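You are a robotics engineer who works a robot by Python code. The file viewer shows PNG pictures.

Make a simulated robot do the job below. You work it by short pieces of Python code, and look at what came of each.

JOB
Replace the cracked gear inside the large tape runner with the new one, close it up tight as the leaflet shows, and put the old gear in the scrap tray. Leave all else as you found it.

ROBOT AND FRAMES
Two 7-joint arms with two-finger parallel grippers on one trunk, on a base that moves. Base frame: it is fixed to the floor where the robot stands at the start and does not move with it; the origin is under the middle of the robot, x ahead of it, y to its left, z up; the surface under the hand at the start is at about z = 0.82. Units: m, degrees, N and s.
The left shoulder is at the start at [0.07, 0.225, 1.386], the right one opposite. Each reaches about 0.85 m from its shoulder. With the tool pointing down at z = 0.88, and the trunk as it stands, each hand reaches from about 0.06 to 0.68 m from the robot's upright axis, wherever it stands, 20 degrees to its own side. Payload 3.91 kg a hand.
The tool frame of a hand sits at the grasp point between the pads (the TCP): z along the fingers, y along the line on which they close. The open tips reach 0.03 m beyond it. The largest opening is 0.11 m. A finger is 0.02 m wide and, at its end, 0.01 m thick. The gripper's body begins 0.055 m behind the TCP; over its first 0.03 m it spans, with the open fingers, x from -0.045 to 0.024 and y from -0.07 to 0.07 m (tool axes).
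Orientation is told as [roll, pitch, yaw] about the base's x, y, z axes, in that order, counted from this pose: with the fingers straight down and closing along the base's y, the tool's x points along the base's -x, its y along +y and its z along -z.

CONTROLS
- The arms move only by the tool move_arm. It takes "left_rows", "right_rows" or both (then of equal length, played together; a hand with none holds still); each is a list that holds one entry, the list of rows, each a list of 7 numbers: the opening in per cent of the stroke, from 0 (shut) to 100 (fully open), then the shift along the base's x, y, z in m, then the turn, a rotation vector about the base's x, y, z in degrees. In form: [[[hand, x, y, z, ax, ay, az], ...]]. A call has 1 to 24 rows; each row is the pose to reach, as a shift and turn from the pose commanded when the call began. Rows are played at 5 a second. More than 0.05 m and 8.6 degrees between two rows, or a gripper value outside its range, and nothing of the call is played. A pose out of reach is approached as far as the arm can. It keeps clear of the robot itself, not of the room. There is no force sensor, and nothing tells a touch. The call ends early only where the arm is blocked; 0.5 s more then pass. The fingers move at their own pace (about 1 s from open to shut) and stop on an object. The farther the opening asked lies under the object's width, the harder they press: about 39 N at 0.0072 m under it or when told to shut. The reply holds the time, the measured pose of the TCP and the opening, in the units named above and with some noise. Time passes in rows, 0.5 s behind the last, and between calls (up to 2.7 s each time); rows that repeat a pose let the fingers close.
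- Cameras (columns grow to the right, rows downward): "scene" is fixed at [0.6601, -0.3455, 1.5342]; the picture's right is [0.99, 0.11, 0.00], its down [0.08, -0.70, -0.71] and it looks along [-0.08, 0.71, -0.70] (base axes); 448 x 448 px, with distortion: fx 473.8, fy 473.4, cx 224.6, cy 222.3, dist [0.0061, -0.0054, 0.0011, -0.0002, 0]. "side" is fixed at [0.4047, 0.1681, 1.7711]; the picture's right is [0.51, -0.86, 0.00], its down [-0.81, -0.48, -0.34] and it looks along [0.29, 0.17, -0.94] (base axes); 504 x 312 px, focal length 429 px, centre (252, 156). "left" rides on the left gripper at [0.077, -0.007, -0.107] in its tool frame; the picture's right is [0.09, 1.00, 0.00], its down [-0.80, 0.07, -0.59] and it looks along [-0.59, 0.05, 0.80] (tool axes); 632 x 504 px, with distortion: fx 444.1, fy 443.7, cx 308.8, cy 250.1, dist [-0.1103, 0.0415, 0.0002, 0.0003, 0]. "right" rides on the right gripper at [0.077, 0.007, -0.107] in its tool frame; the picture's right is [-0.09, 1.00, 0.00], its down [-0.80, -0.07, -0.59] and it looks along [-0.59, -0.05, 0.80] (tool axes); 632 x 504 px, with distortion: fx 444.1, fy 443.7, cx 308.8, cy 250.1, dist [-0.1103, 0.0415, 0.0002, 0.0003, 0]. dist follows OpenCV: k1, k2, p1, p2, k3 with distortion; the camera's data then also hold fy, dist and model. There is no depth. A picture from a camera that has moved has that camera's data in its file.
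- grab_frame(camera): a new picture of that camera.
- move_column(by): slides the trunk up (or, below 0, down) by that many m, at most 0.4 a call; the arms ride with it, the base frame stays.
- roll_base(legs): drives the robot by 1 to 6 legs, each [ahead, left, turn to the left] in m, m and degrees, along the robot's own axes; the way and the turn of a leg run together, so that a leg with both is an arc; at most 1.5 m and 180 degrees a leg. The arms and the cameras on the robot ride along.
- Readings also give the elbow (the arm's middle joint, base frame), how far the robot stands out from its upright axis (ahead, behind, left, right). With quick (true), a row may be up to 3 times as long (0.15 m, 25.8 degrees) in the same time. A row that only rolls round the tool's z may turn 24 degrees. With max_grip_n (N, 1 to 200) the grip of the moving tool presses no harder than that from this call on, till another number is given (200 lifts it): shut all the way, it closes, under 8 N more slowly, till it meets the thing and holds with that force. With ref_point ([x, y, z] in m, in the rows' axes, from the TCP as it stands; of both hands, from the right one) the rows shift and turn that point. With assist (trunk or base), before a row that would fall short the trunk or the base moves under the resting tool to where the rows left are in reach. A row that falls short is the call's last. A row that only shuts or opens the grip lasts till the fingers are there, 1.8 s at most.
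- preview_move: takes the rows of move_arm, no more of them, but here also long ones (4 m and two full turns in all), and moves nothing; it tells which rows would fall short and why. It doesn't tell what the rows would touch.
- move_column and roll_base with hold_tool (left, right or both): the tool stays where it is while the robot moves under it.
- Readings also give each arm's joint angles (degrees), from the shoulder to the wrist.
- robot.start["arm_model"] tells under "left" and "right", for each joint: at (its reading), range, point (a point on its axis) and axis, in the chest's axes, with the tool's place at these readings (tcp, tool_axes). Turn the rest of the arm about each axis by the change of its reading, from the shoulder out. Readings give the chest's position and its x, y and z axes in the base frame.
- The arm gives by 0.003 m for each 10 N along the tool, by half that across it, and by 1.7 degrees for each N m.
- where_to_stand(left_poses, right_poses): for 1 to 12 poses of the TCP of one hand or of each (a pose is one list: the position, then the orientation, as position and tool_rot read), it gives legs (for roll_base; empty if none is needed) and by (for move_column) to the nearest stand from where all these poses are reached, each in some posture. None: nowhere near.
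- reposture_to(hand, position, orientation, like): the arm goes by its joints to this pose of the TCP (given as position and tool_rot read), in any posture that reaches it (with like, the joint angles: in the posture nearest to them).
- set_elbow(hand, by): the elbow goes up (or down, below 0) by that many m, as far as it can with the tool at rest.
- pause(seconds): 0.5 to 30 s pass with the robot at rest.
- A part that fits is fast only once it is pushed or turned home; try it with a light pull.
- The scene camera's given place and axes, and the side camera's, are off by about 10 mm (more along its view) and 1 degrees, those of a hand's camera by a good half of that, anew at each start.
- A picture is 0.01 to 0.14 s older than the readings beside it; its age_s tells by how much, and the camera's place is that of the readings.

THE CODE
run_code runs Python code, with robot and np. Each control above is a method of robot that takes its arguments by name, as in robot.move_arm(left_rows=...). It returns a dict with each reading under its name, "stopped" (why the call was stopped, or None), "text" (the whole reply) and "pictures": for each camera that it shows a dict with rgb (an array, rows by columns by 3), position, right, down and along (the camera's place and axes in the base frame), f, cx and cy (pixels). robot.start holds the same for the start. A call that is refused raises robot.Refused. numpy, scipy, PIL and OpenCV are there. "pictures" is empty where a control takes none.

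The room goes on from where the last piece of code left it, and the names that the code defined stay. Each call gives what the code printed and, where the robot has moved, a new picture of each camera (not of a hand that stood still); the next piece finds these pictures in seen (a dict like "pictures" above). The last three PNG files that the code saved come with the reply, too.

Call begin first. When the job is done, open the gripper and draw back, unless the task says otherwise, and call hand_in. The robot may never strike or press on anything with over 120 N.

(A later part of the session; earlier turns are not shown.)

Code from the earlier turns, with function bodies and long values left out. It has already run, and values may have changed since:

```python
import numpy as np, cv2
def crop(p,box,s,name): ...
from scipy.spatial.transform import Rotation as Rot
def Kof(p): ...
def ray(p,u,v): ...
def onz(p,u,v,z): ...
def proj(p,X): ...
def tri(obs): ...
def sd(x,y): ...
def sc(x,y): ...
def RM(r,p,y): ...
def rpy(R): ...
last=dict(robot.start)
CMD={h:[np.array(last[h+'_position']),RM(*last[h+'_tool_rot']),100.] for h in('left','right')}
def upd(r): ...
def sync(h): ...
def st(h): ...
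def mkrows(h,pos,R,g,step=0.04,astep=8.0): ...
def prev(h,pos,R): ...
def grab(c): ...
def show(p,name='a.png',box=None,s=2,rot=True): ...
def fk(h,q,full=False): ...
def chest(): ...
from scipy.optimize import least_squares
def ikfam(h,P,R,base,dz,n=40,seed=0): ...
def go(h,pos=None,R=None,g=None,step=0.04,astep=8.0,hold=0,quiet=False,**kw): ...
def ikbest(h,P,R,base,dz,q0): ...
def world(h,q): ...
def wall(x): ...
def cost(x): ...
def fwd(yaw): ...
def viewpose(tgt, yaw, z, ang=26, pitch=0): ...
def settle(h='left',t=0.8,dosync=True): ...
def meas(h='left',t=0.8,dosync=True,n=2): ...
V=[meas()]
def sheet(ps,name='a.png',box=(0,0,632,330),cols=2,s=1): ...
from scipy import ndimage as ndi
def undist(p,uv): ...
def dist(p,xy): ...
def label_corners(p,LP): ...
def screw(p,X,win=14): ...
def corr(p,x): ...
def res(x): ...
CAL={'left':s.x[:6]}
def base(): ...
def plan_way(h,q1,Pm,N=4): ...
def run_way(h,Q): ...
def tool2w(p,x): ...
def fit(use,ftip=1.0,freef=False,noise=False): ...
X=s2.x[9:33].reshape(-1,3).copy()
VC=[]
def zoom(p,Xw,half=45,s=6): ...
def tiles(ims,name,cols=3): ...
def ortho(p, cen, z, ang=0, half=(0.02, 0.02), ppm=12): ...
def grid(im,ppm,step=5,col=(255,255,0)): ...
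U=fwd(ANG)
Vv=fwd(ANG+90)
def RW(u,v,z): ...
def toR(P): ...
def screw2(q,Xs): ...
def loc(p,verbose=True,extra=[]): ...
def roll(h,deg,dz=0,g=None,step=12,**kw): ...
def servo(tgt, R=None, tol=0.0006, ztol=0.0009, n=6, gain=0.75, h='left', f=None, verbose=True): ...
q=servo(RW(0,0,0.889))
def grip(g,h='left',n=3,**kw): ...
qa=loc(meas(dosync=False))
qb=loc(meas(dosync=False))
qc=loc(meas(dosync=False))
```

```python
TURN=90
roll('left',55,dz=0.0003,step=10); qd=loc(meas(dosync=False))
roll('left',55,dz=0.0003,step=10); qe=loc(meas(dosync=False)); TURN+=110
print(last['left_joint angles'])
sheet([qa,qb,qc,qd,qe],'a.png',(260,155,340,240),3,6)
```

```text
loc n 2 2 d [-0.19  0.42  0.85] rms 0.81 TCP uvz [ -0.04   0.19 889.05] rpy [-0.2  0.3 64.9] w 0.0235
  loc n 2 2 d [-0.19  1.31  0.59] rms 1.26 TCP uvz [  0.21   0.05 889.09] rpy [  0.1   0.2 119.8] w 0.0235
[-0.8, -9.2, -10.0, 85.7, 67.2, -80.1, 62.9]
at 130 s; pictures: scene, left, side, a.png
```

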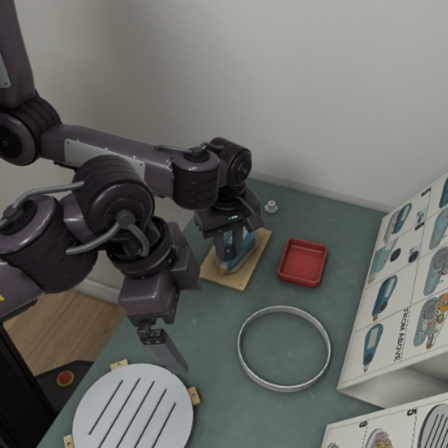

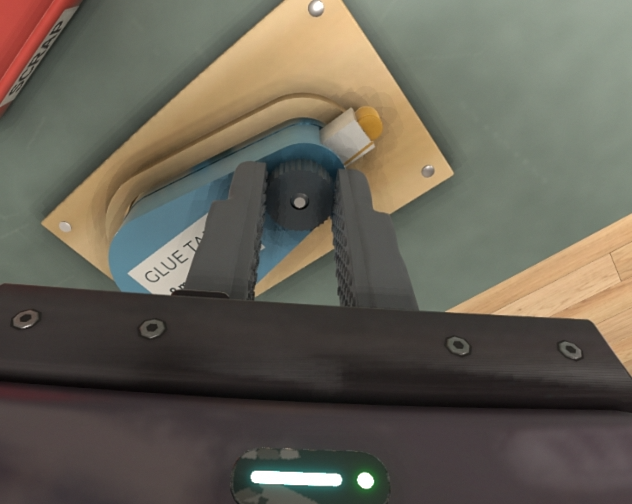

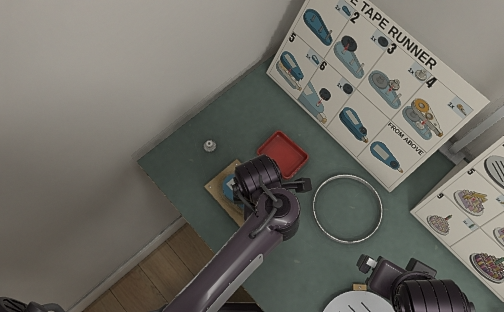

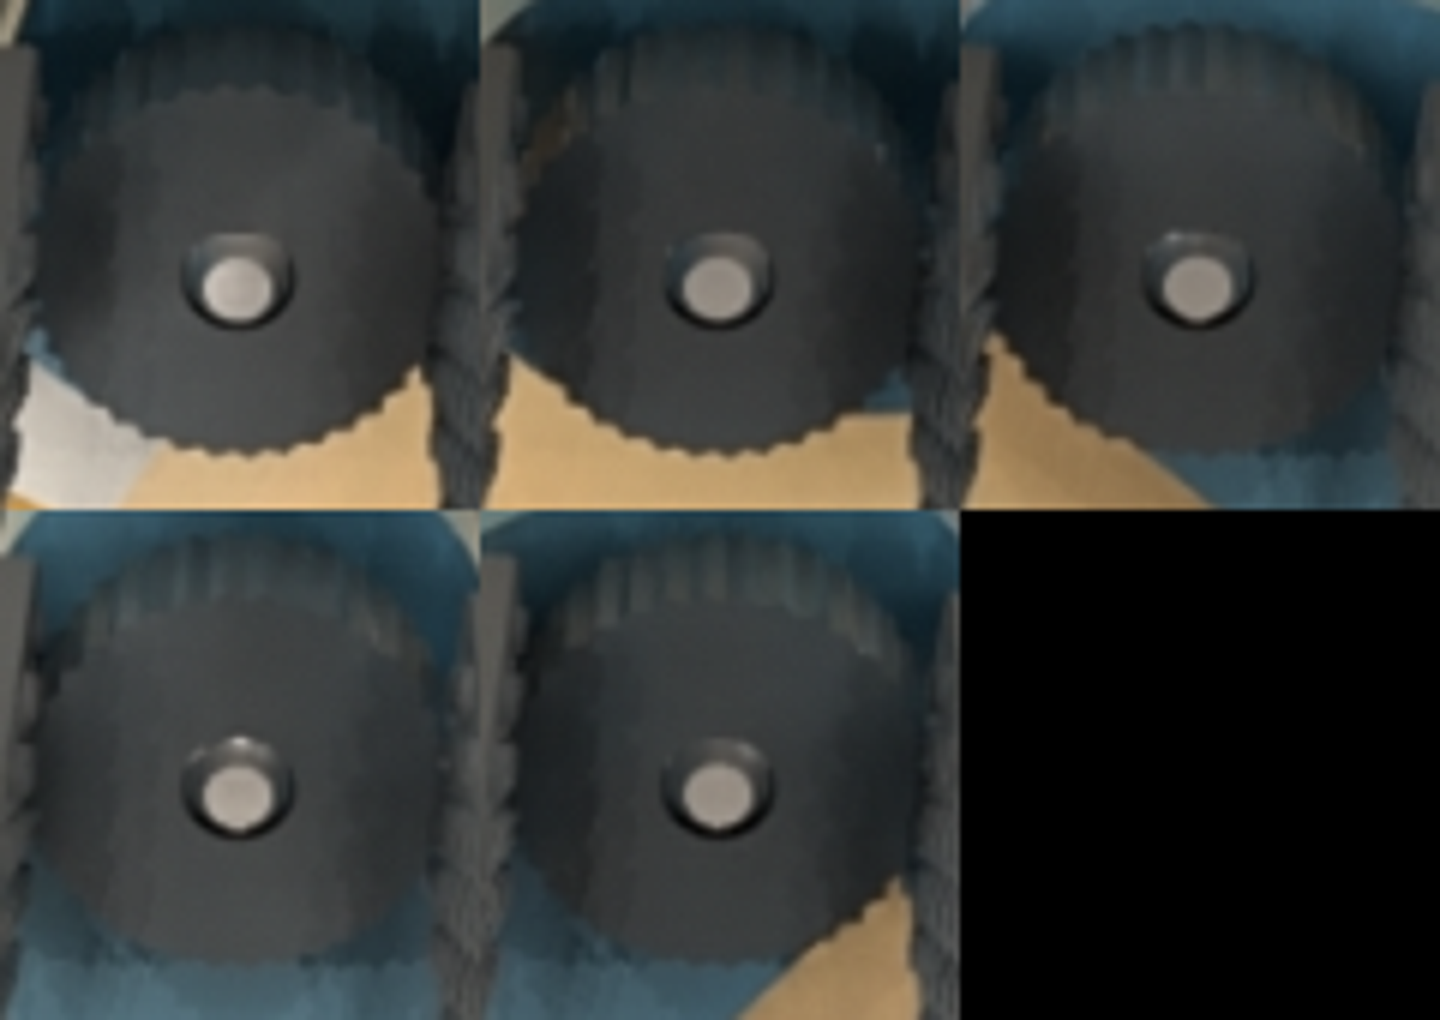

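```python
roll('left',-0.01,step=10) if False else None
Z=[qe]
for i in range(2):
    go('left',CMD['left'][0]+[0,0,0.0015],quiet=True); Z.append(loc(meas(dosync=False))); print('cmd',toR(CMD['left'][0])*1000,'read',toR(Z[-1]['P'])*1000)
sheet(Z,'a.png',(260,155,340,240),3,6)
sheet(Z,'b.png',(80,60,420,300),2,2)
```

```text
loc n 2 2 d [ 0.59 -0.47  0.57] rms 0.81 TCP uvz [ -0.71  -0.63 889.47] rpy [  0.1   0.3 119.8] w 0.0235
cmd [ -1.2855   0.6073 888.2702] read [ -0.4413   0.0726 888.9   ]
  loc n 2 2 d [-0.13 -1.49  0.68] rms 0.85 TCP uvz [ -2.57  -0.13 891.18] rpy [  0.1   0.2 119.8] w 0.0235
cmd [ -1.2855   0.6073 889.7702] read [ -1.1032   0.1814 890.5   ]
at 133 s; pictures: scene, side, a.png, b.png
```

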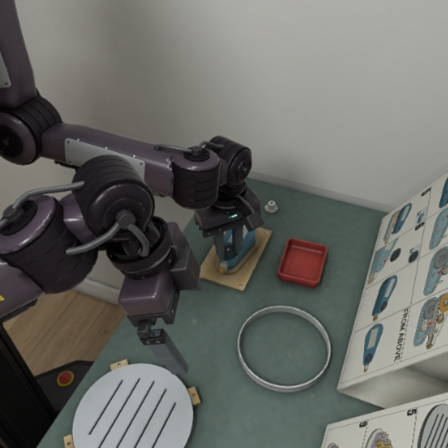

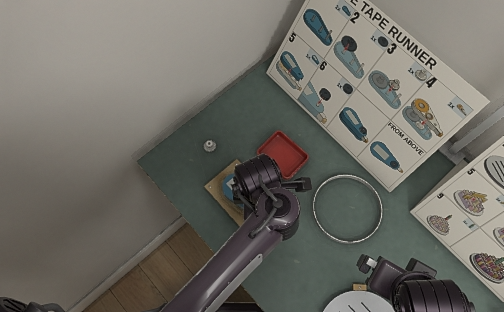

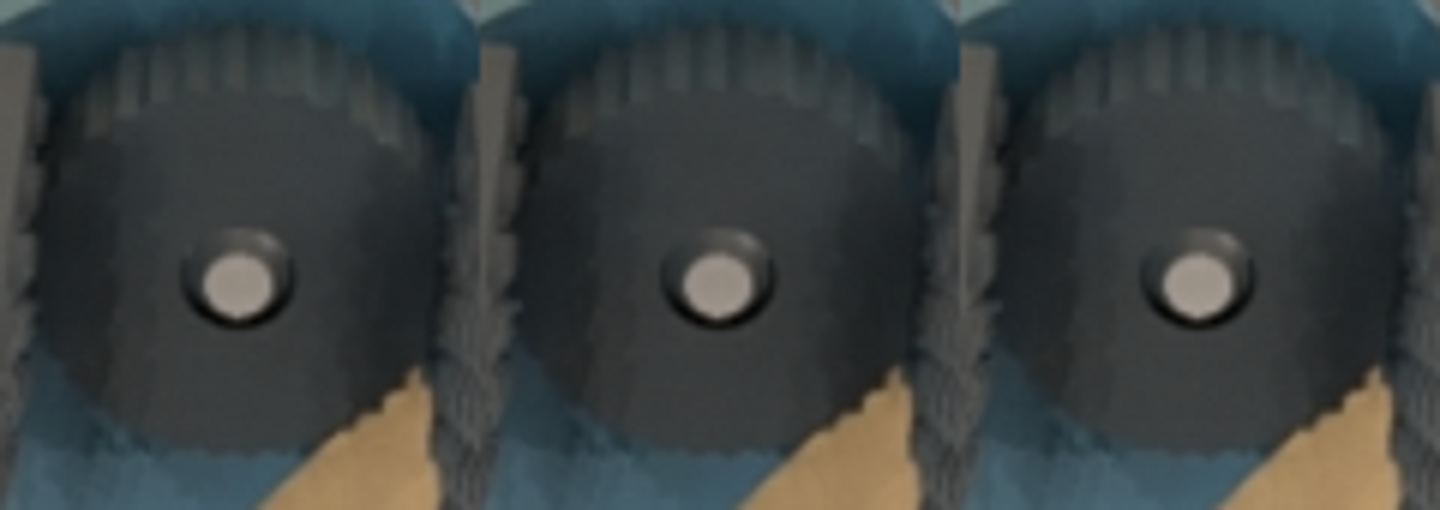

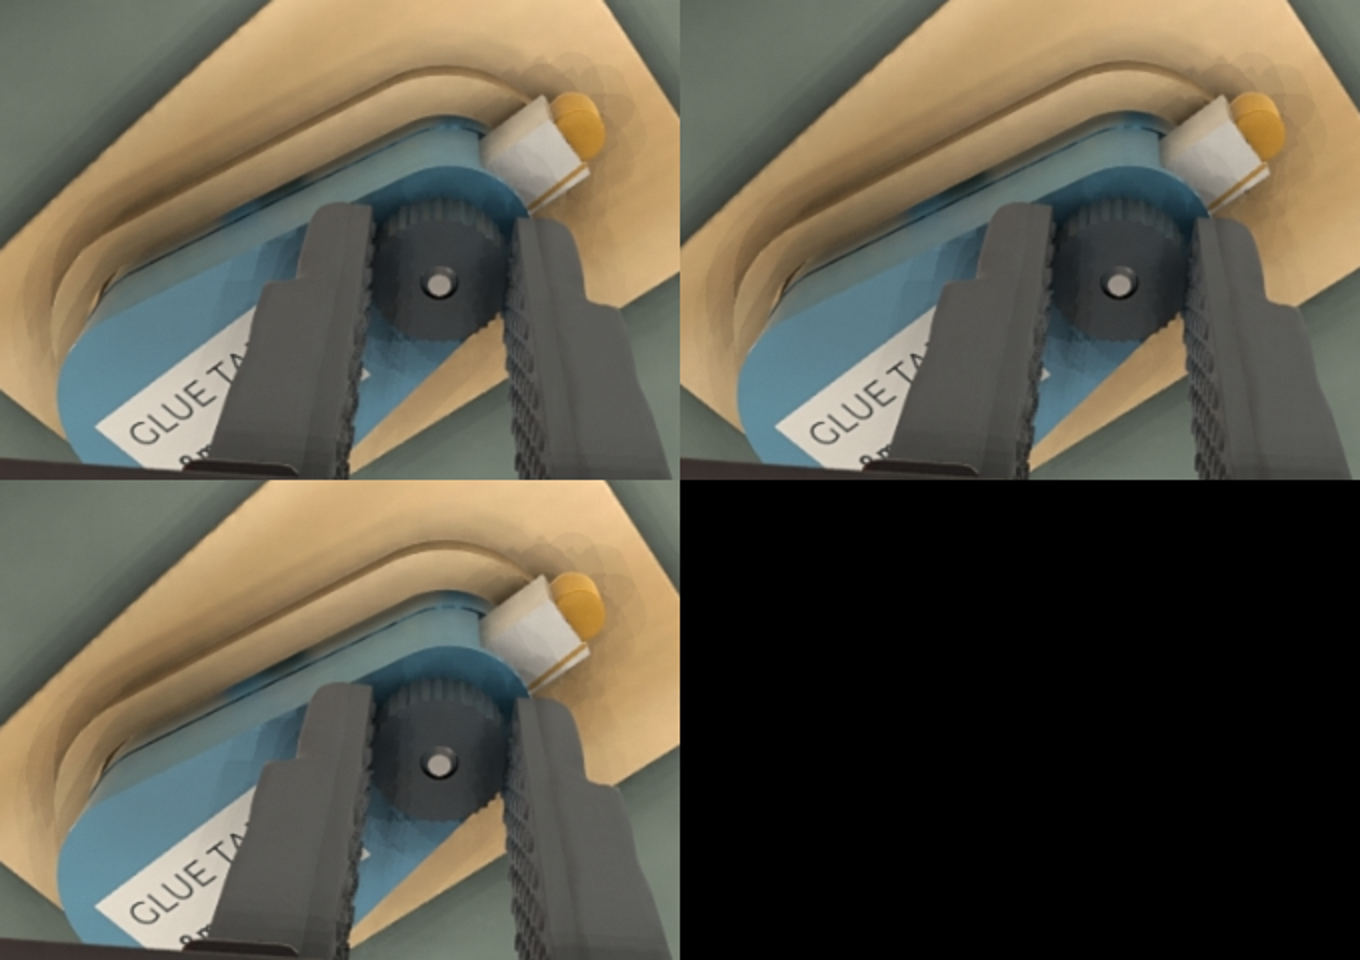

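```python
go('left',CMD['left'][0]+[0,0,-0.003],quiet=True); q=loc(meas(dosync=False))
grip(36); roll('left',-220,step=20); 
q=servo(RW(0,0,0.8895),tol=0.001,n=3)
grip(0); Z=[loc(meas(dosync=False))]
roll('left',220,dz=0.0006,step=12); Z.append(loc(meas(dosync=False))); TURN+=220
print(last['left_joint angles'])
sheet([qa,qe]+Z,'a.png',(260,155,340,240),4,4.5)
```

```text
loc n 2 2 d [0.34 0.16 0.57] rms 1.53 TCP uvz [ -1.64  -0.24 889.87] rpy [  0.    0.2 119.8] w 0.0235
  grip 36 w 0.0399 None
  servo it 3 n 0 err uvz [ 0.54 -1.4   0.2 ] TCP [  0.5  -1.4 889.7] cmd [ -1.1  -0.2 888. ] [ -0.2  -0.1 -99.9] w 0.0399
  grip 0 w 0.0235 None
  loc n 1 1 d [-0.26  0.87 -0.41] rms 0.06 TCP uvz [  0.55  -0.18 888.89] rpy [ -0.1   0.5 -99.8] w 0.0235
  loc n 3 3 d [ 0.26 -0.61  1.55] rms 1.21 TCP uvz [ -1.2   -0.54 890.65] rpy [ -0.2   0.3 120.3] w 0.0235
[-1.0, -8.5, -10.7, 86.1, 66.4, -80.9, 64.6]
at 148 s; pictures: scene, side, a.png
```

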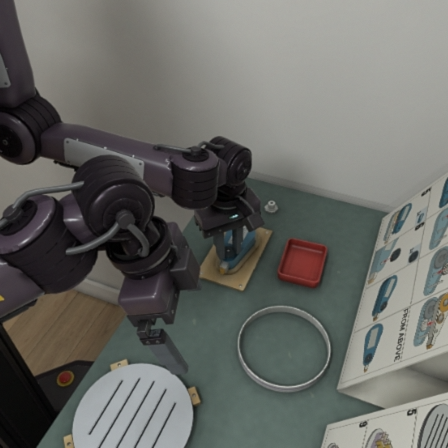

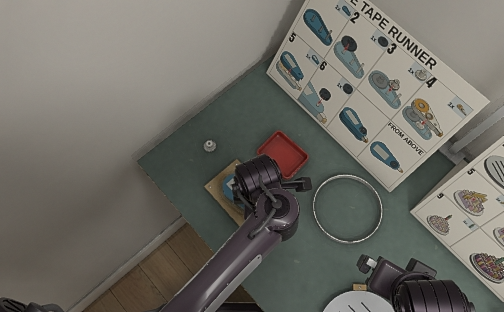

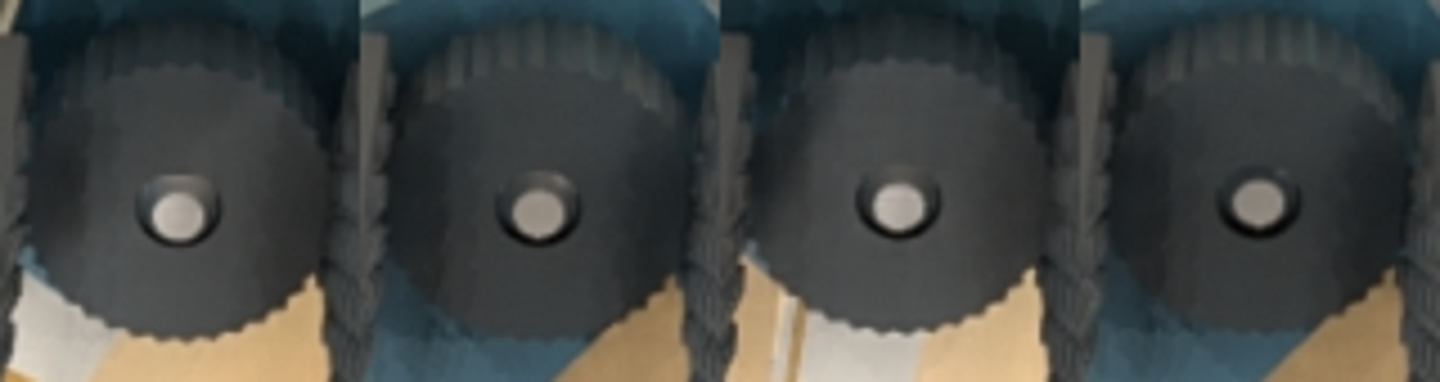

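```python
def yawnow(): return rpy(CMD['left'][1])[2]
def stroke_out():
    global TURN
    grip(39,n=2); roll('left',-80-yawnow(),step=20)
    zz=0.8888+TURN/360*0.001
    q=servo(RW(0,0,zz),tol=0.001,ztol=0.0008,n=3)
    grip(0,n=2); a=loc(meas(dosync=False,t=0.5),verbose=False)
    roll('left',220,dz=0.0004,step=14); b=loc(meas(dosync=False,t=0.5)); TURN+=220
    return a,b
Z=[]
for i in range(3): Z+=list(stroke_out())
print(TURN,last['left_joint angles'])
sheet(Z,'a.png',(260,155,340,240),4,4.5)
show(Z[-1],'b.png',(100,20,520,310),2.5,rot=False)
```

```text
grip 39 w 0.0422 None
  servo it 2 n 2 err uvz [ 0.34 -0.64  0.19] TCP [  0.3  -0.6 890.2] cmd [ -1.   -0.1 888.3] [ -0.1   0.3 -79.9] w 0.0422
  grip 0 w 0.0237 None
  loc n 3 3 d [-0.55  0.05  0.1 ] rms 1.45 TCP uvz [ -0.54  -0.12 890.5 ] rpy [  0.1   0.2 139.9] w 0.0237
  grip 39 w 0.0427 None
  servo it 3 n 2 err uvz [ 1.3  -0.17 -2.22] TCP [  1.3  -0.2 888.4] cmd [ -2.7   1.1 887.9] [ -0.1   0.3 -80.2] w 0.0427
  grip 0 w 0.0234 None
  loc n 3 3 d [0.23 0.55 1.67] rms 1.11 TCP uvz [ -0.36  -0.04 892.37] rpy [ -0.4   0.2 140.4] w 0.0233
  grip 39 w 0.0423 None
  servo it 3 n 2 err uvz [ 3.62 -0.65  0.76] TCP [  3.6  -0.7 891.9] cmd [ -1.3  -0.1 888.7] [  0.1   0.4 -79.9] w 0.0423
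  grip 0 w 0.0238 None
  loc n 3 3 d [ 0.26  0.42 -0.24] rms 1.2 TCP uvz [ -0.31  -0.27 891.26] rpy [ -0.1   0.4 140.2] w 0.0238
1080 [-1.0, -8.0, -11.3, 86.4, 66.9, -81.3, 84.7]
at 188 s; pictures: scene, left, side, a.png, b.png
```

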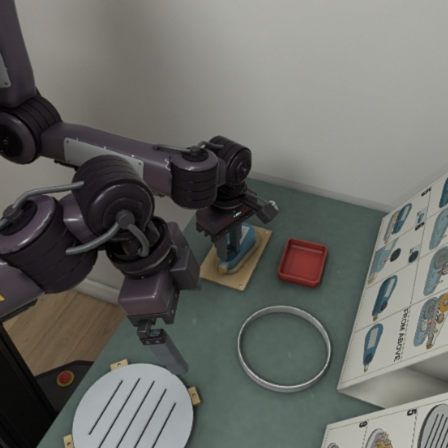

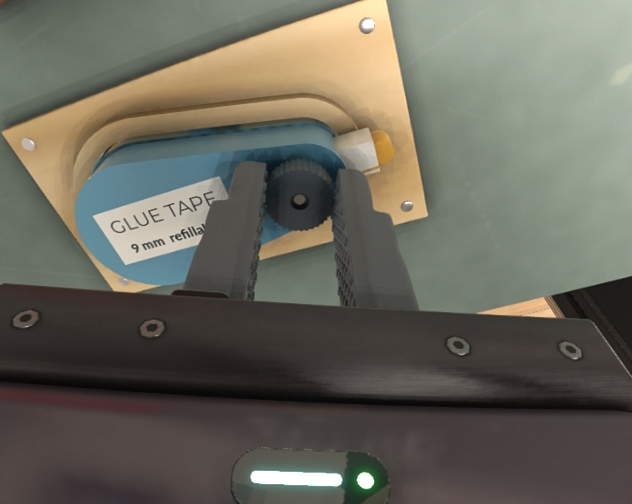

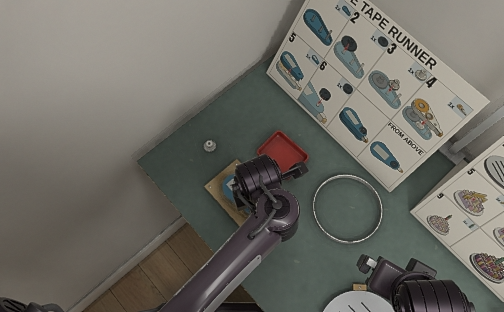

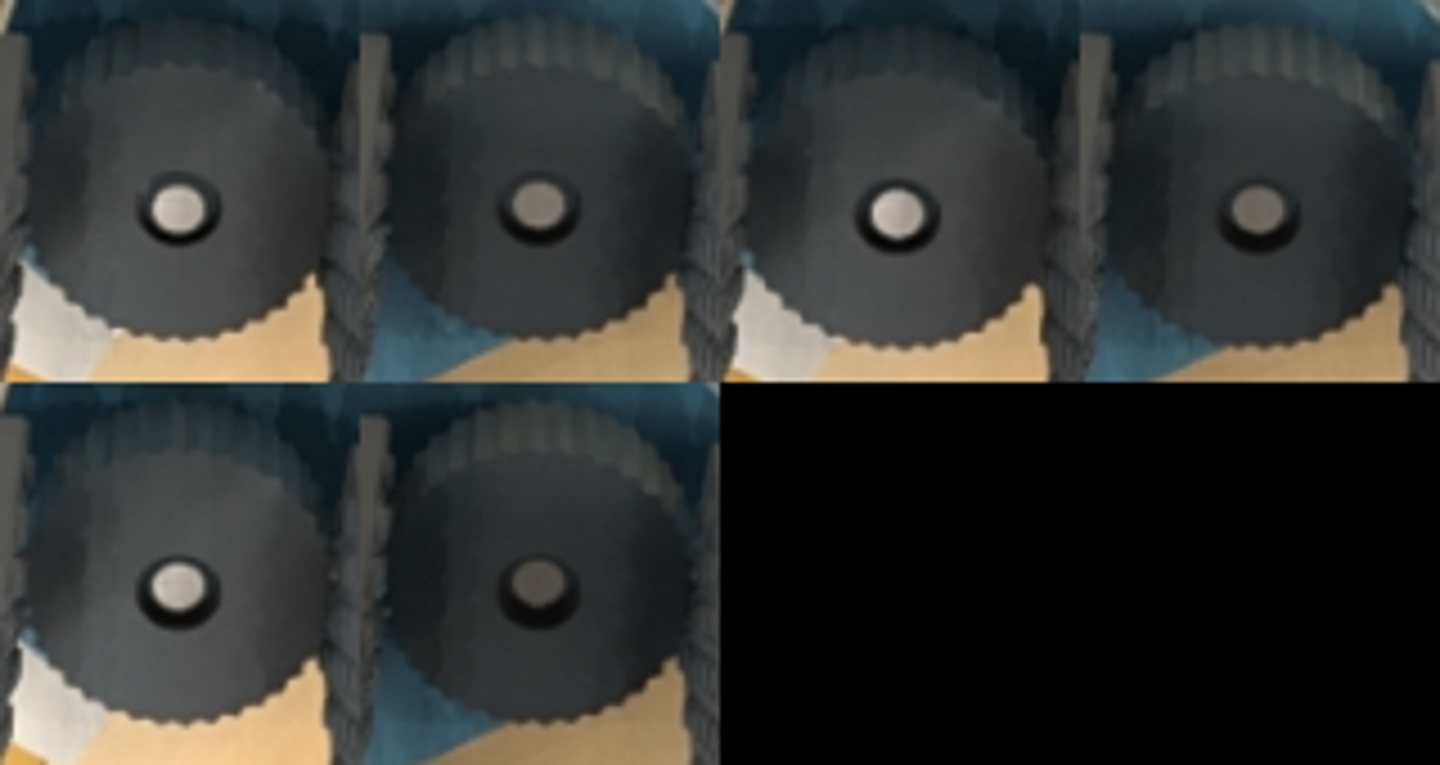

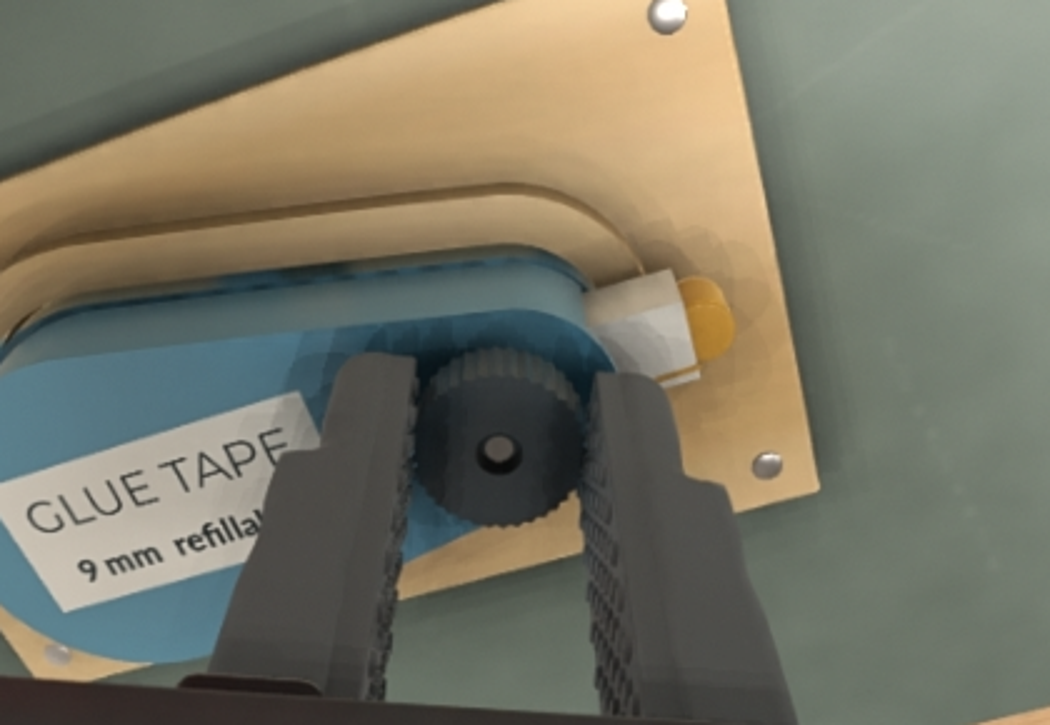

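```python
def flow(a,b,box):
    x0,y0,x1,y1=box
    A=a['rgb'][y0:y1,x0:x1,0].astype(np.float32);B=b['rgb'][y0:y1,x0:x1,0].astype(np.float32)
    W=np.eye(2,3,dtype=np.float32)
    (dx,dy),_=cv2.phaseCorrelate(A,B,cv2.createHanningWindow(A.shape[::-1],cv2.CV_32F))
    return np.round([dx,dy],2)
def pulltest(d=0.003):
    a=loc(meas(dosync=False,t=0.5),verbose=False)
    go('left',CMD['left'][0]+[0,0,d],quiet=True,step=0.002); b=loc(meas(dosync=False,t=0.5),verbose=False)
    print('  pull: dz read %.1f'%((b['P'][2]-a['P'][2])*1000),'label flow',flow(a,b,(100,195,190,260)),'board flow',flow(a,b,(345,5,395,50)))
    return a,b
a,b=pulltest()
sheet([a,b],'a.png',(80,60,420,300),2,2)
```

```text
pull: dz read 1.7 label flow [ 0.   -0.05] board flow [ 0.03 -1.01]
at 190 s; pictures: scene, side, a.png
```

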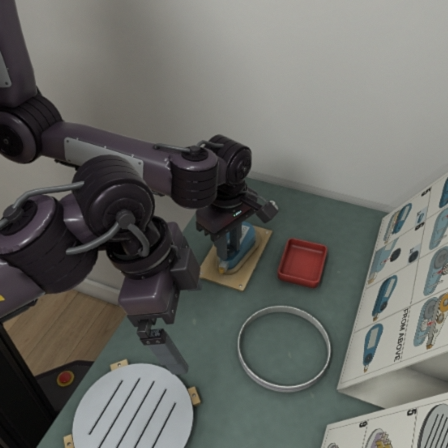

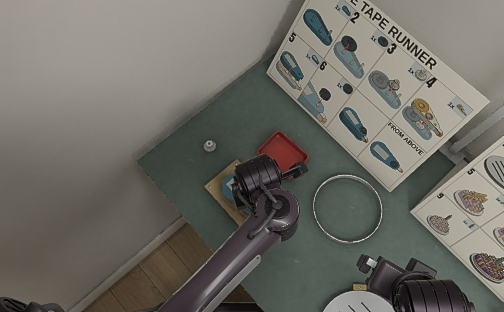

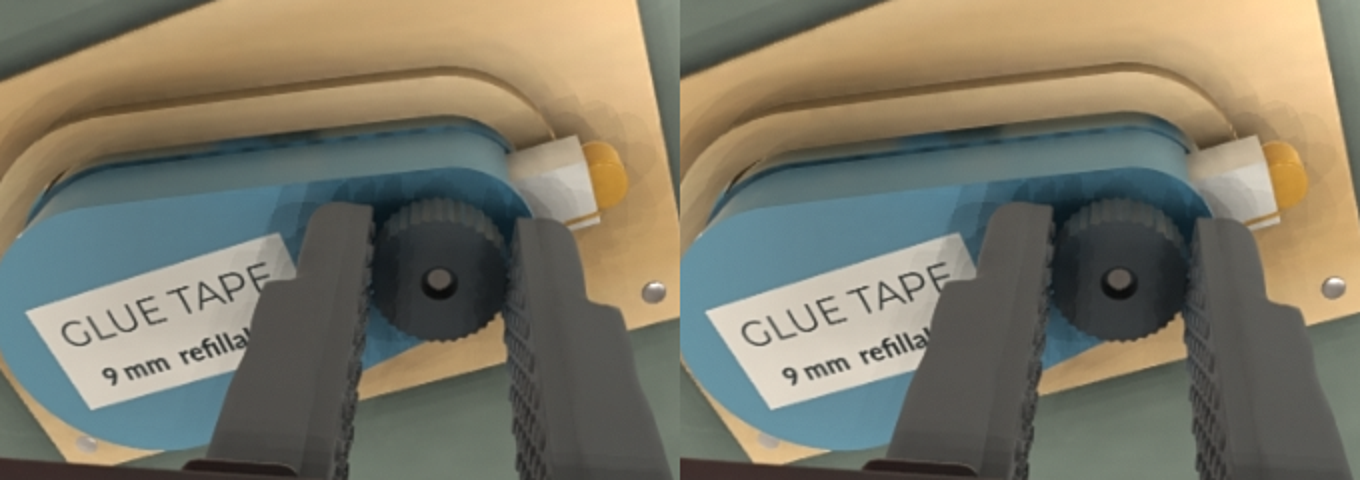

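```python
go('left',CMD['left'][0]+[0,0,-0.003],quiet=True,step=0.002)
def stroke_out():
    global TURN
    grip(39,n=2); roll('left',-80-yawnow(),step=20)
    zz=0.8862+TURN/360*0.001
    go('left',RW(-0.0013,0.0002,zz),quiet=True)
    grip(0,n=2); a=loc(meas(dosync=False,t=0.5))
    roll('left',220,dz=0.0004,step=14); TURN+=220
    return a
Z=[]
for i in range(4):
    stroke_out(); a,b=pulltest(); Z+=[a,b]; print(TURN)
    if abs(flow(a,b,(100,195,190,260))[1])>0.8: print('free?');break
    go('left',CMD['left'][0]+[0,0,-0.003],quiet=True,step=0.002)
sheet(Z,'a.png',(260,155,340,240),4,4.5)
sheet(Z[-2:],'b.png',(80,60,420,300),2,2)
```

```text
grip 39 w 0.0427 None
  grip 0 w 0.0239 None
  loc n 1 1 d [-0.26  0.93 -0.48] rms 0.11 TCP uvz [ -0.03  -0.15 889.22] rpy [ -0.4   0.1 -80.1] w 0.0239
  pull: dz read 1.3 label flow [ 0.3  -1.08] board flow [-1.42 -2.86]
1300
free?
at 203 s; pictures: scene, side, a.png, b.png
```

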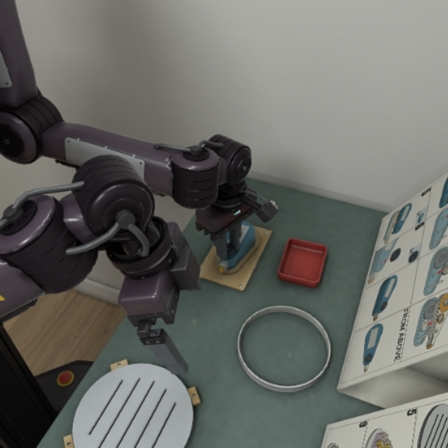

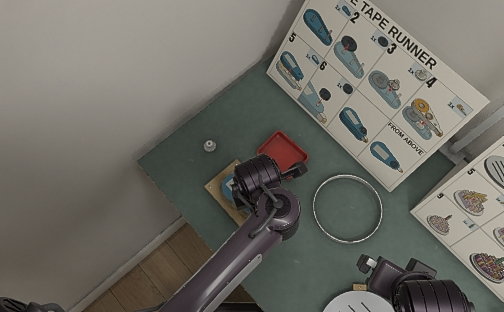

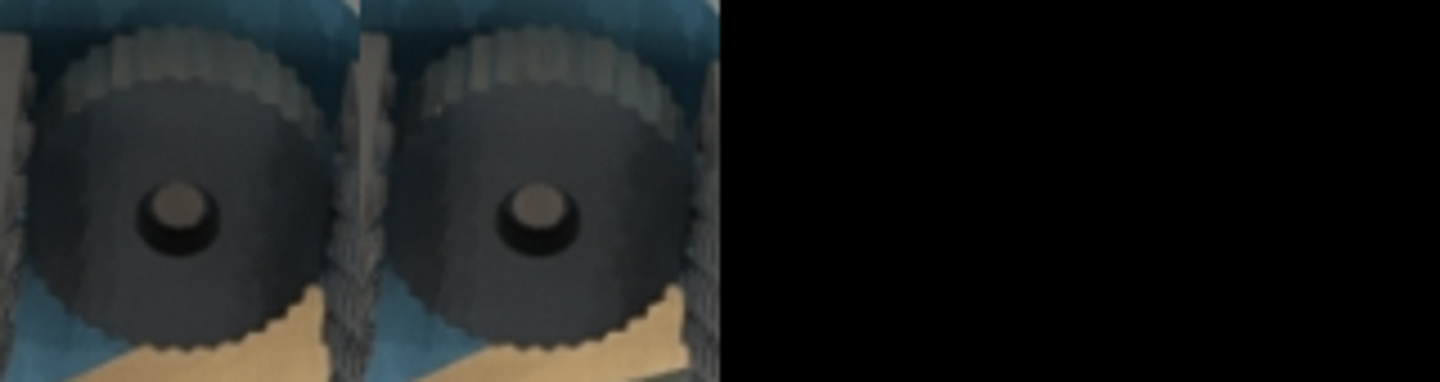

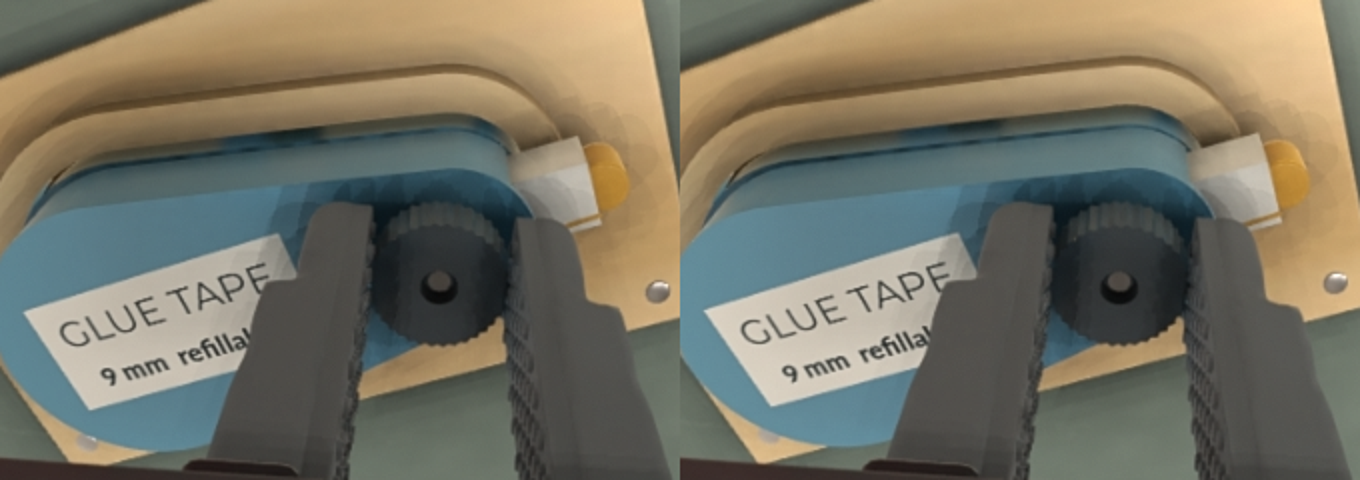

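```python
go('left',CMD['left'][0]+[0,0,-0.003],quiet=True,step=0.002)
USE_LABEL=False
a=loc(meas(dosync=False))
grip(45); b=loc(meas(dosync=False))
go('left',CMD['left'][0]+[0,0,0.03],RM(0,0,100),g=80,quiet=True); c=loc(meas(dosync=False))
def labelpose(q):
    c=label_corners(q,X[:4])
    if c is None: return None
    cen=X[:4].mean(0)
    def res(x): return np.r_[(proj(q,cen+x[:3]+Rot.from_rotvec(x[3:]).apply(X[:4]-cen))-c).ravel()/0.15,x[3:5]/0.03]
    s=least_squares(res,np.zeros(6),x_scale=0.001)
    return np.array([s.x[:3]@U,s.x[:3]@Vv,s.x[2]])*1000,np.degrees([s.x[3:]@U,s.x[3:]@Vv,s.x[5]]),s.fun[:8].std()
print(labelpose(c))
sheet([a,b,c],'b.png',(80,40,440,300),2,2)
```

```text
loc n 3 3 d [ 0.52  0.2  -0.87] rms 1.36 TCP uvz [  0.67  -1.81 891.53] rpy [ -0.2   0.  140.1] w 0.0238
  grip 45 w 0.0497 None
  loc n 2 2 d [ 0.67  0.22 -1.15] rms 0.69 TCP uvz [  0.39  -1.84 891.05] rpy [ -0.2   0.  140.1] w 0.0497
  loc n 1 1 d [ 1.13  0.48 -0.26] rms 0.14 TCP uvz [  0.77  -0.21 921.44] rpy [  0.    0.1 100.2] w 0.0876
(array([ 0.1239,  1.9089, -0.6811]), array([ 0.2476, -0.1846, -0.0076]), np.float64(0.29359428434510504))
at 208 s; pictures: scene, left, side, b.png
```

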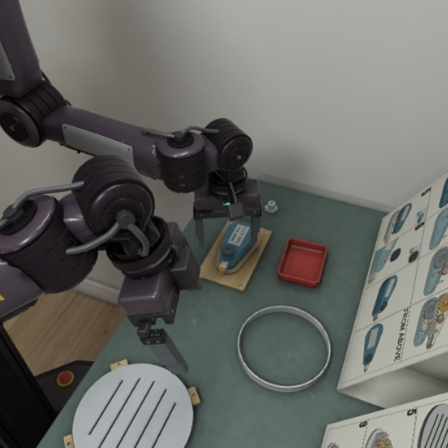

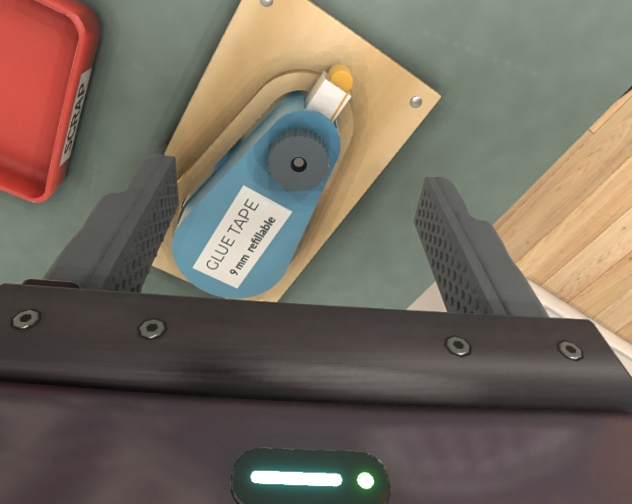

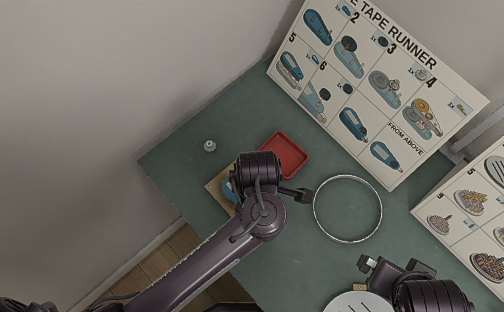

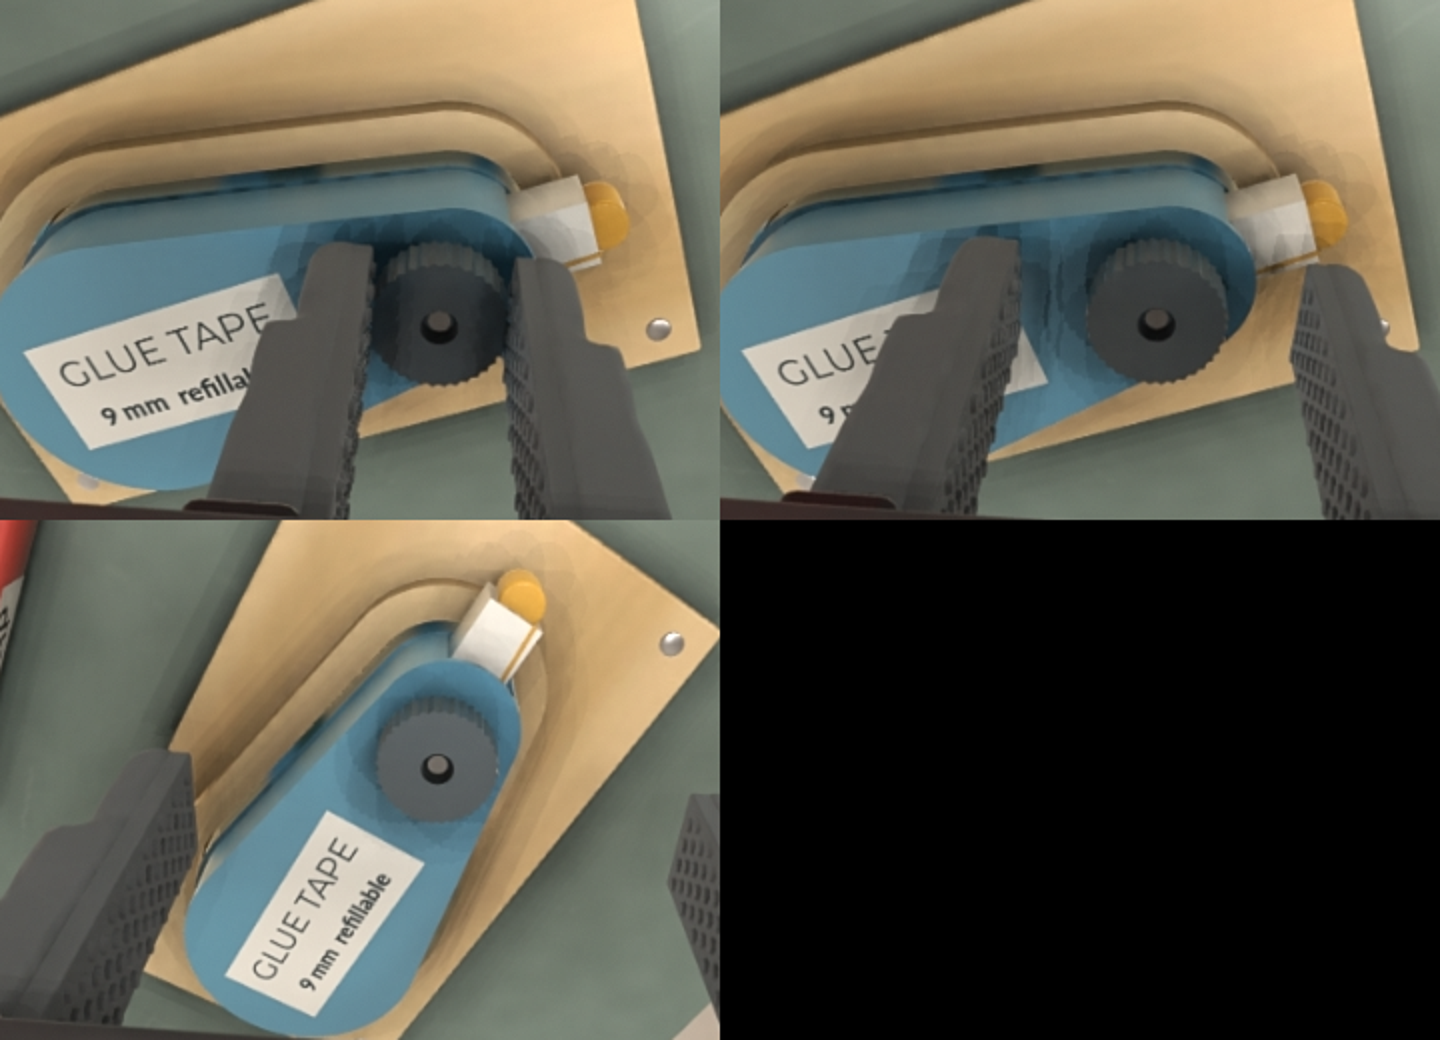

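```python
BRD=np.array([-0.0457,0.1161,-0.0463,0.0464,0.8255,0.8205])  # umin umax vmin vmax ztop zbot
def brd_lines(q,B):
    cu,cv_,_=toR(q['position']);L=[]
    for k,(a,b,out) in enumerate([((B[0],B[2]),(B[0],B[3]),cu<B[0]),((B[1],B[2]),(B[1],B[3]),cu>B[1]),((B[0],B[2]),(B[1],B[2]),cv_<B[2]),((B[0],B[3]),(B[1],B[3]),cv_>B[3])]):
        z=B[5] if out else B[4]; L.append((RW(*a,z),RW(*b,z)))
    return L
def brd_obs(q,B,rad=8):
    im=cv2.GaussianBlur(q['rgb'].astype(np.float32),(0,0),0.6);ch=(im[...,0]-im[...,1]);out=[]
    cen=RW(0.035,0,B[4]); cu,cv_,_=toR(q['position']); outs=[cu<B[0],cu>B[1],cv_<B[2],cv_>B[3]]
    for k,(A,Bp) in enumerate(brd_lines(q,B)):
        if outs[k]: continue
        pts=[];n=24 if k<2 else 40
        nw=[-U,U,-Vv,Vv][k]
        for s in np.linspace(.03,.97,n):
            Pw=A+(Bp-A)*s
            if (Pw-q['position'])@q['along']<0.05: continue
            a,b,c=proj(q,[Pw,Pw+(Bp-A)*0.01,Pw+nw*0.002])
            if not(rad+5<a[0]<626-rad and rad+3<a[1]<300): continue
            d=(b-a)/np.linalg.norm(b-a);nn=np.array([-d[1],d[0]]);nn*=np.sign(nn@(c-a))
            ts=np.linspace(-rad-3,rad+3,(2*rad+6)*4+1);xy=a+ts[:,None]*nn
            rgb=np.stack([ndi.map_coordinates(im[...,j],[xy[:,1],xy[:,0]],order=1) for j in range(3)],1);v=rgb[:,0]-rgb[:,1]
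            gr=-np.gradient(v);j=np.argmax(gr[12:-12])+12
            i_,o_=rgb[j-12],rgb[j+12]
            if not(i_[0]-i_[1]>12 and i_[1]-i_[2]>18 and o_[1]-o_[0]>3 and o_[1]-o_[2]>-2): continue
            g=-np.gradient(rgb[:,0]);w=np.maximum(g[j-8:j+9],0)**2
            if w.sum()<1: continue
            pts.append(a+nn*(w@ts[j-8:j+9])/w.sum())
        if len(pts)>=3: out.append((k,undist(q,pts)))
    return out
def brd_res(q,B,ob):
    L=brd_lines(q,B);r=[];A=np.array([q['right'],q['down'],q['along']])
    for k,xy in ob:
        l=np.cross(A@(L[k][0]-q['position']),A@(L[k][1]-q['position']));l/=np.hypot(l[0],l[1])
        r.append((xy@l[:2]+l[2])*q['f'])
    return np.concatenate(r) if r else np.zeros(0)
OB=[brd_obs(q,BRD) for q in VC]
def res(x):
    B=np.r_[x,BRD[5]];return np.concatenate([brd_res(q,B,o) for q,o in zip(VC,OB)])
s=least_squares(res,BRD[:5],x_scale=0.001,loss='soft_l1',f_scale=0.3);BRD[:5]=s.x;print(BRD,np.median(np.abs(s.fun)),len(s.fun))
def move_cam(q,x,piv):
    qq=dict(q);Rr=Rot.from_rotvec(x[3:6]).as_matrix()
    qq['position']=piv+Rr@(q['position']-piv)+x[:3]
    for k in('right','down','along'): qq[k]=Rr@q[k]
    qq['R']=Rr@q['R'];return qq
def loc(p,verbose=True,extra=[]):
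    q=corr(p,CAL[p['h']]);ob=list(extra)
    for k in range(4):
        s=screw2(q,X[4+k])
        if s is not None: ob.append((X[4+k],s,1/0.3))
    eo=brd_obs(q,BRD);ne=[len(xy) for k,xy in eo]
    def res(x):
        qq=move_cam(q,x,p['P'])
        return np.concatenate([(proj(qq,Xk)[0]-uv)*w for Xk,uv,w in ob]+[brd_res(qq,BRD,eo)/0.6,x[:3]/0.0009,x[3:]/np.radians([0.12,0.12,0.2])])
    s=least_squares(res,np.zeros(6),x_scale=0.001,loss='soft_l1',f_scale=1.5)
    q=move_cam(q,s.x,p['P']);q['d']=s.x;q['T']=p['P']+s.x[:3];q['n']=(len(ob),ne)
    if verbose: print('  loc',q['n'],'d',(s.x[:3]*1000).round(1),np.degrees(s.x[3:]).round(2),'rms',(s.fun[:-6].std() if len(s.fun)>6 else 0).__round__(2),'TCP uvz',(toR(q['T'])*1000).round(1),'rpy',rpy(q['R']).round(1),'w',p['w'])
    return q
for p in V[:9]: print(labelpose(loc(p)))
pc=meas(dosync=False);c=loc(pc);print(labelpose(c))
```

```text
[-0.0483  0.1188 -0.049   0.0491  0.8254  0.8205] 0.14602585400076465 858
  loc (4, [13, 23, 31]) d [ 0.2 -0.7 -2. ] [ 0.05  0.01 -0.11] rms 0.17 TCP uvz [ 49.5  50.4 968.8] rpy [  0.1   0.  -17.8] w 0.11
(array([-0.0235,  0.1268,  0.281 ]), array([ 0.0238, -0.1574,  0.1684]), np.float64(0.3769622114752968))
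  loc (3, [15, 17, 26]) d [-0.7 -0.9  0. ] [ 0.02 -0.06 -0.01] rms 0.18 TCP uvz [ 52.8  20.5 907.7] rpy [  0.1   0.1 -18.2] w 0.11
None
  loc (3, [16, 37]) d [-0.8 -0.6  0.3] [ 0.03 -0.01 -0.03] rms 2.86 TCP uvz [ 70.5  17.  931.4] rpy [ -0.3  -0.1 -63.1] w 0.11
(array([0.0426, 0.0168, 0.249 ]), array([-0.2007, -0.0008,  0.0883]), np.float64(0.42906395955644633))
  loc (4, [20, 40, 40]) d [ 0.1  0.9 -0.3] [-0.12  0.   -0.02] rms 0.22 TCP uvz [ 79.7  -4.8 938.5] rpy [   0.1   -0.1 -107.9] w 0.11
(array([ 0.066 , -0.0359, -0.0912]), array([-0.04  , -0.0609, -0.0265]), np.float64(0.4404540339867191))
  loc (1, [36, 34]) d [-0.1  1.7  0.4] [-0.04  0.02  0.02] rms 0.16 TCP uvz [ 61.3  -5.6 902.6] rpy [   0.1   -0.  -107.9] w 0.11
(array([-0.2383, -0.0488, -0.5286]), array([ 0.2656,  0.1297, -0.0154]), np.float64(0.45544848198866217))
  loc (3, [15, 24, 39]) d [-0.4 -0.5  1.3] [ 0.01 -0.01 -0.  ] rms 0.15 TCP uvz [ 30.5  25.8 930.5] rpy [-0.2  0.2 26.8] w 0.11
(array([0.0062, 0.0948, 0.0473]), array([ 0.1168,  0.1763, -0.0881]), np.float64(0.1304752581094648))
  loc (4, [15, 39, 40]) d [-0.4  1.   0.3] [0.03 0.05 0.03] rms 0.21 TCP uvz [  6.8  10.3 930.1] rpy [ 0.3 -0.3 72. ] w 0.11
(array([ 0.0513, -0.008 , -0.2976]), array([ 0.0873, -0.2585, -0.0125]), np.float64(0.08251776808987937))
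  loc (3, [20, 20, 39]) d [ 0.6  0.4 -0.1] [-0.05  0.   -0.07] rms 0.24 TCP uvz [ 13.1 -20.8 929.2] rpy [  0.2   0.3 116.8] w 0.11
(array([ 0.1213,  0.3059, -0.4134]), array([ 0.024 , -0.1919, -0.0389]), np.float64(0.15286543219850526))
  loc (2, [15, 35, 37]) d [-0.  -0.9  0.9] [-0.02  0.    0.02] rms 0.21 TCP uvz [ 22.4  10.4 907.1] rpy [ 0.1 -0.2 72.2] w 0.11
(array([ 0.2911,  0.0064, -0.4177]), array([ 0.1946, -0.0064, -0.0396]), np.float64(0.3512883176008815))
  loc (1, [5, 19, 36]) d [ 1.3  0.3 -0.1] [-0.02 -0.04 -0.15] rms 0.15 TCP uvz [  0.5  -0.5 921.6] rpy [ -0.    0.1 100. ] w 0.0876
(array([ 0.0901,  1.5452, -0.5726]), array([ 0.1871, -0.2125, -0.1444]), np.float64(0.2936254465483078))
at 209 s; pictures: scene, side
```

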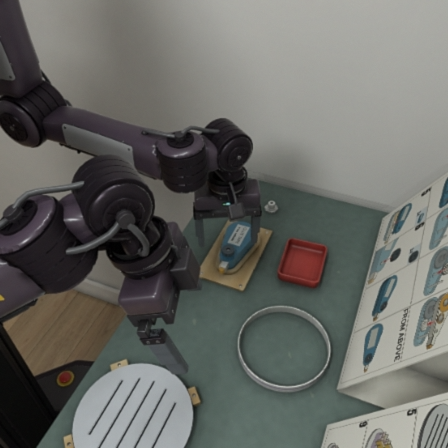

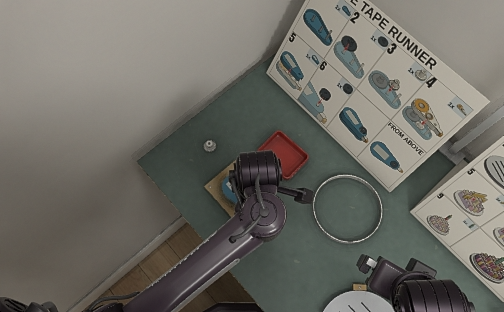

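```python
def pulltest(d=0.0035):
    a=loc(meas(dosync=False,t=0.5),verbose=False)
    go('left',CMD['left'][0]+[0,0,d],quiet=True,step=0.002); b=loc(meas(dosync=False,t=0.5),verbose=False)
    f=flow(a,b,(345,120,405,170))
    print('  pull: dz seen %.1f'%((b['T'][2]-a['T'][2])*1000),'nose flow',f,'board flow',flow(a,b,(345,5,395,50)),(toR(a['T'])*1000).round(1))
    return a,b,f
def stroke_out():
    global TURN
    grip(39,n=2); roll('left',-80-yawnow(),step=20)
    zz=0.8862+TURN/360*0.001
    go('left',RW(-0.0013,0.0005,zz),quiet=True,step=0.01)
    grip(0,n=2); a=loc(meas(dosync=False,t=0.5))
    roll('left',220,dz=0.0003,step=14); TURN+=220
    return a
Z=[]
for i in range(3):
    stroke_out(); a,b,f=pulltest(); Z+=[a,b]; print(TURN)
    if abs(f[1])>1.0: print('free?');break
    go('left',CMD['left'][0]+[0,0,-0.0035],quiet=True,step=0.002)
sheet(Z,'a.png',(260,155,340,240),4,4.5)
sheet(Z[-2:],'b.png',(80,60,420,300),2,2)
```

```text
grip 39 w 0.0427 None
  grip 0 w 0.0236 None
  loc (1, [17, 26, 16]) d [-0.1  1.4  0.8] [ 0.04  0.   -0.07] rms 0.16 TCP uvz [  1.5   1.  892.5] rpy [  0.3   0.1 -80.1] w 0.0236
  pull: dz seen 2.2 nose flow [-2.64 -2.61] board flow [-2.56 -0.5 ] [ -0.7   0.7 891.9]
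1520
free?
at 222 s; pictures: scene, left, side, a.png, b.png
```

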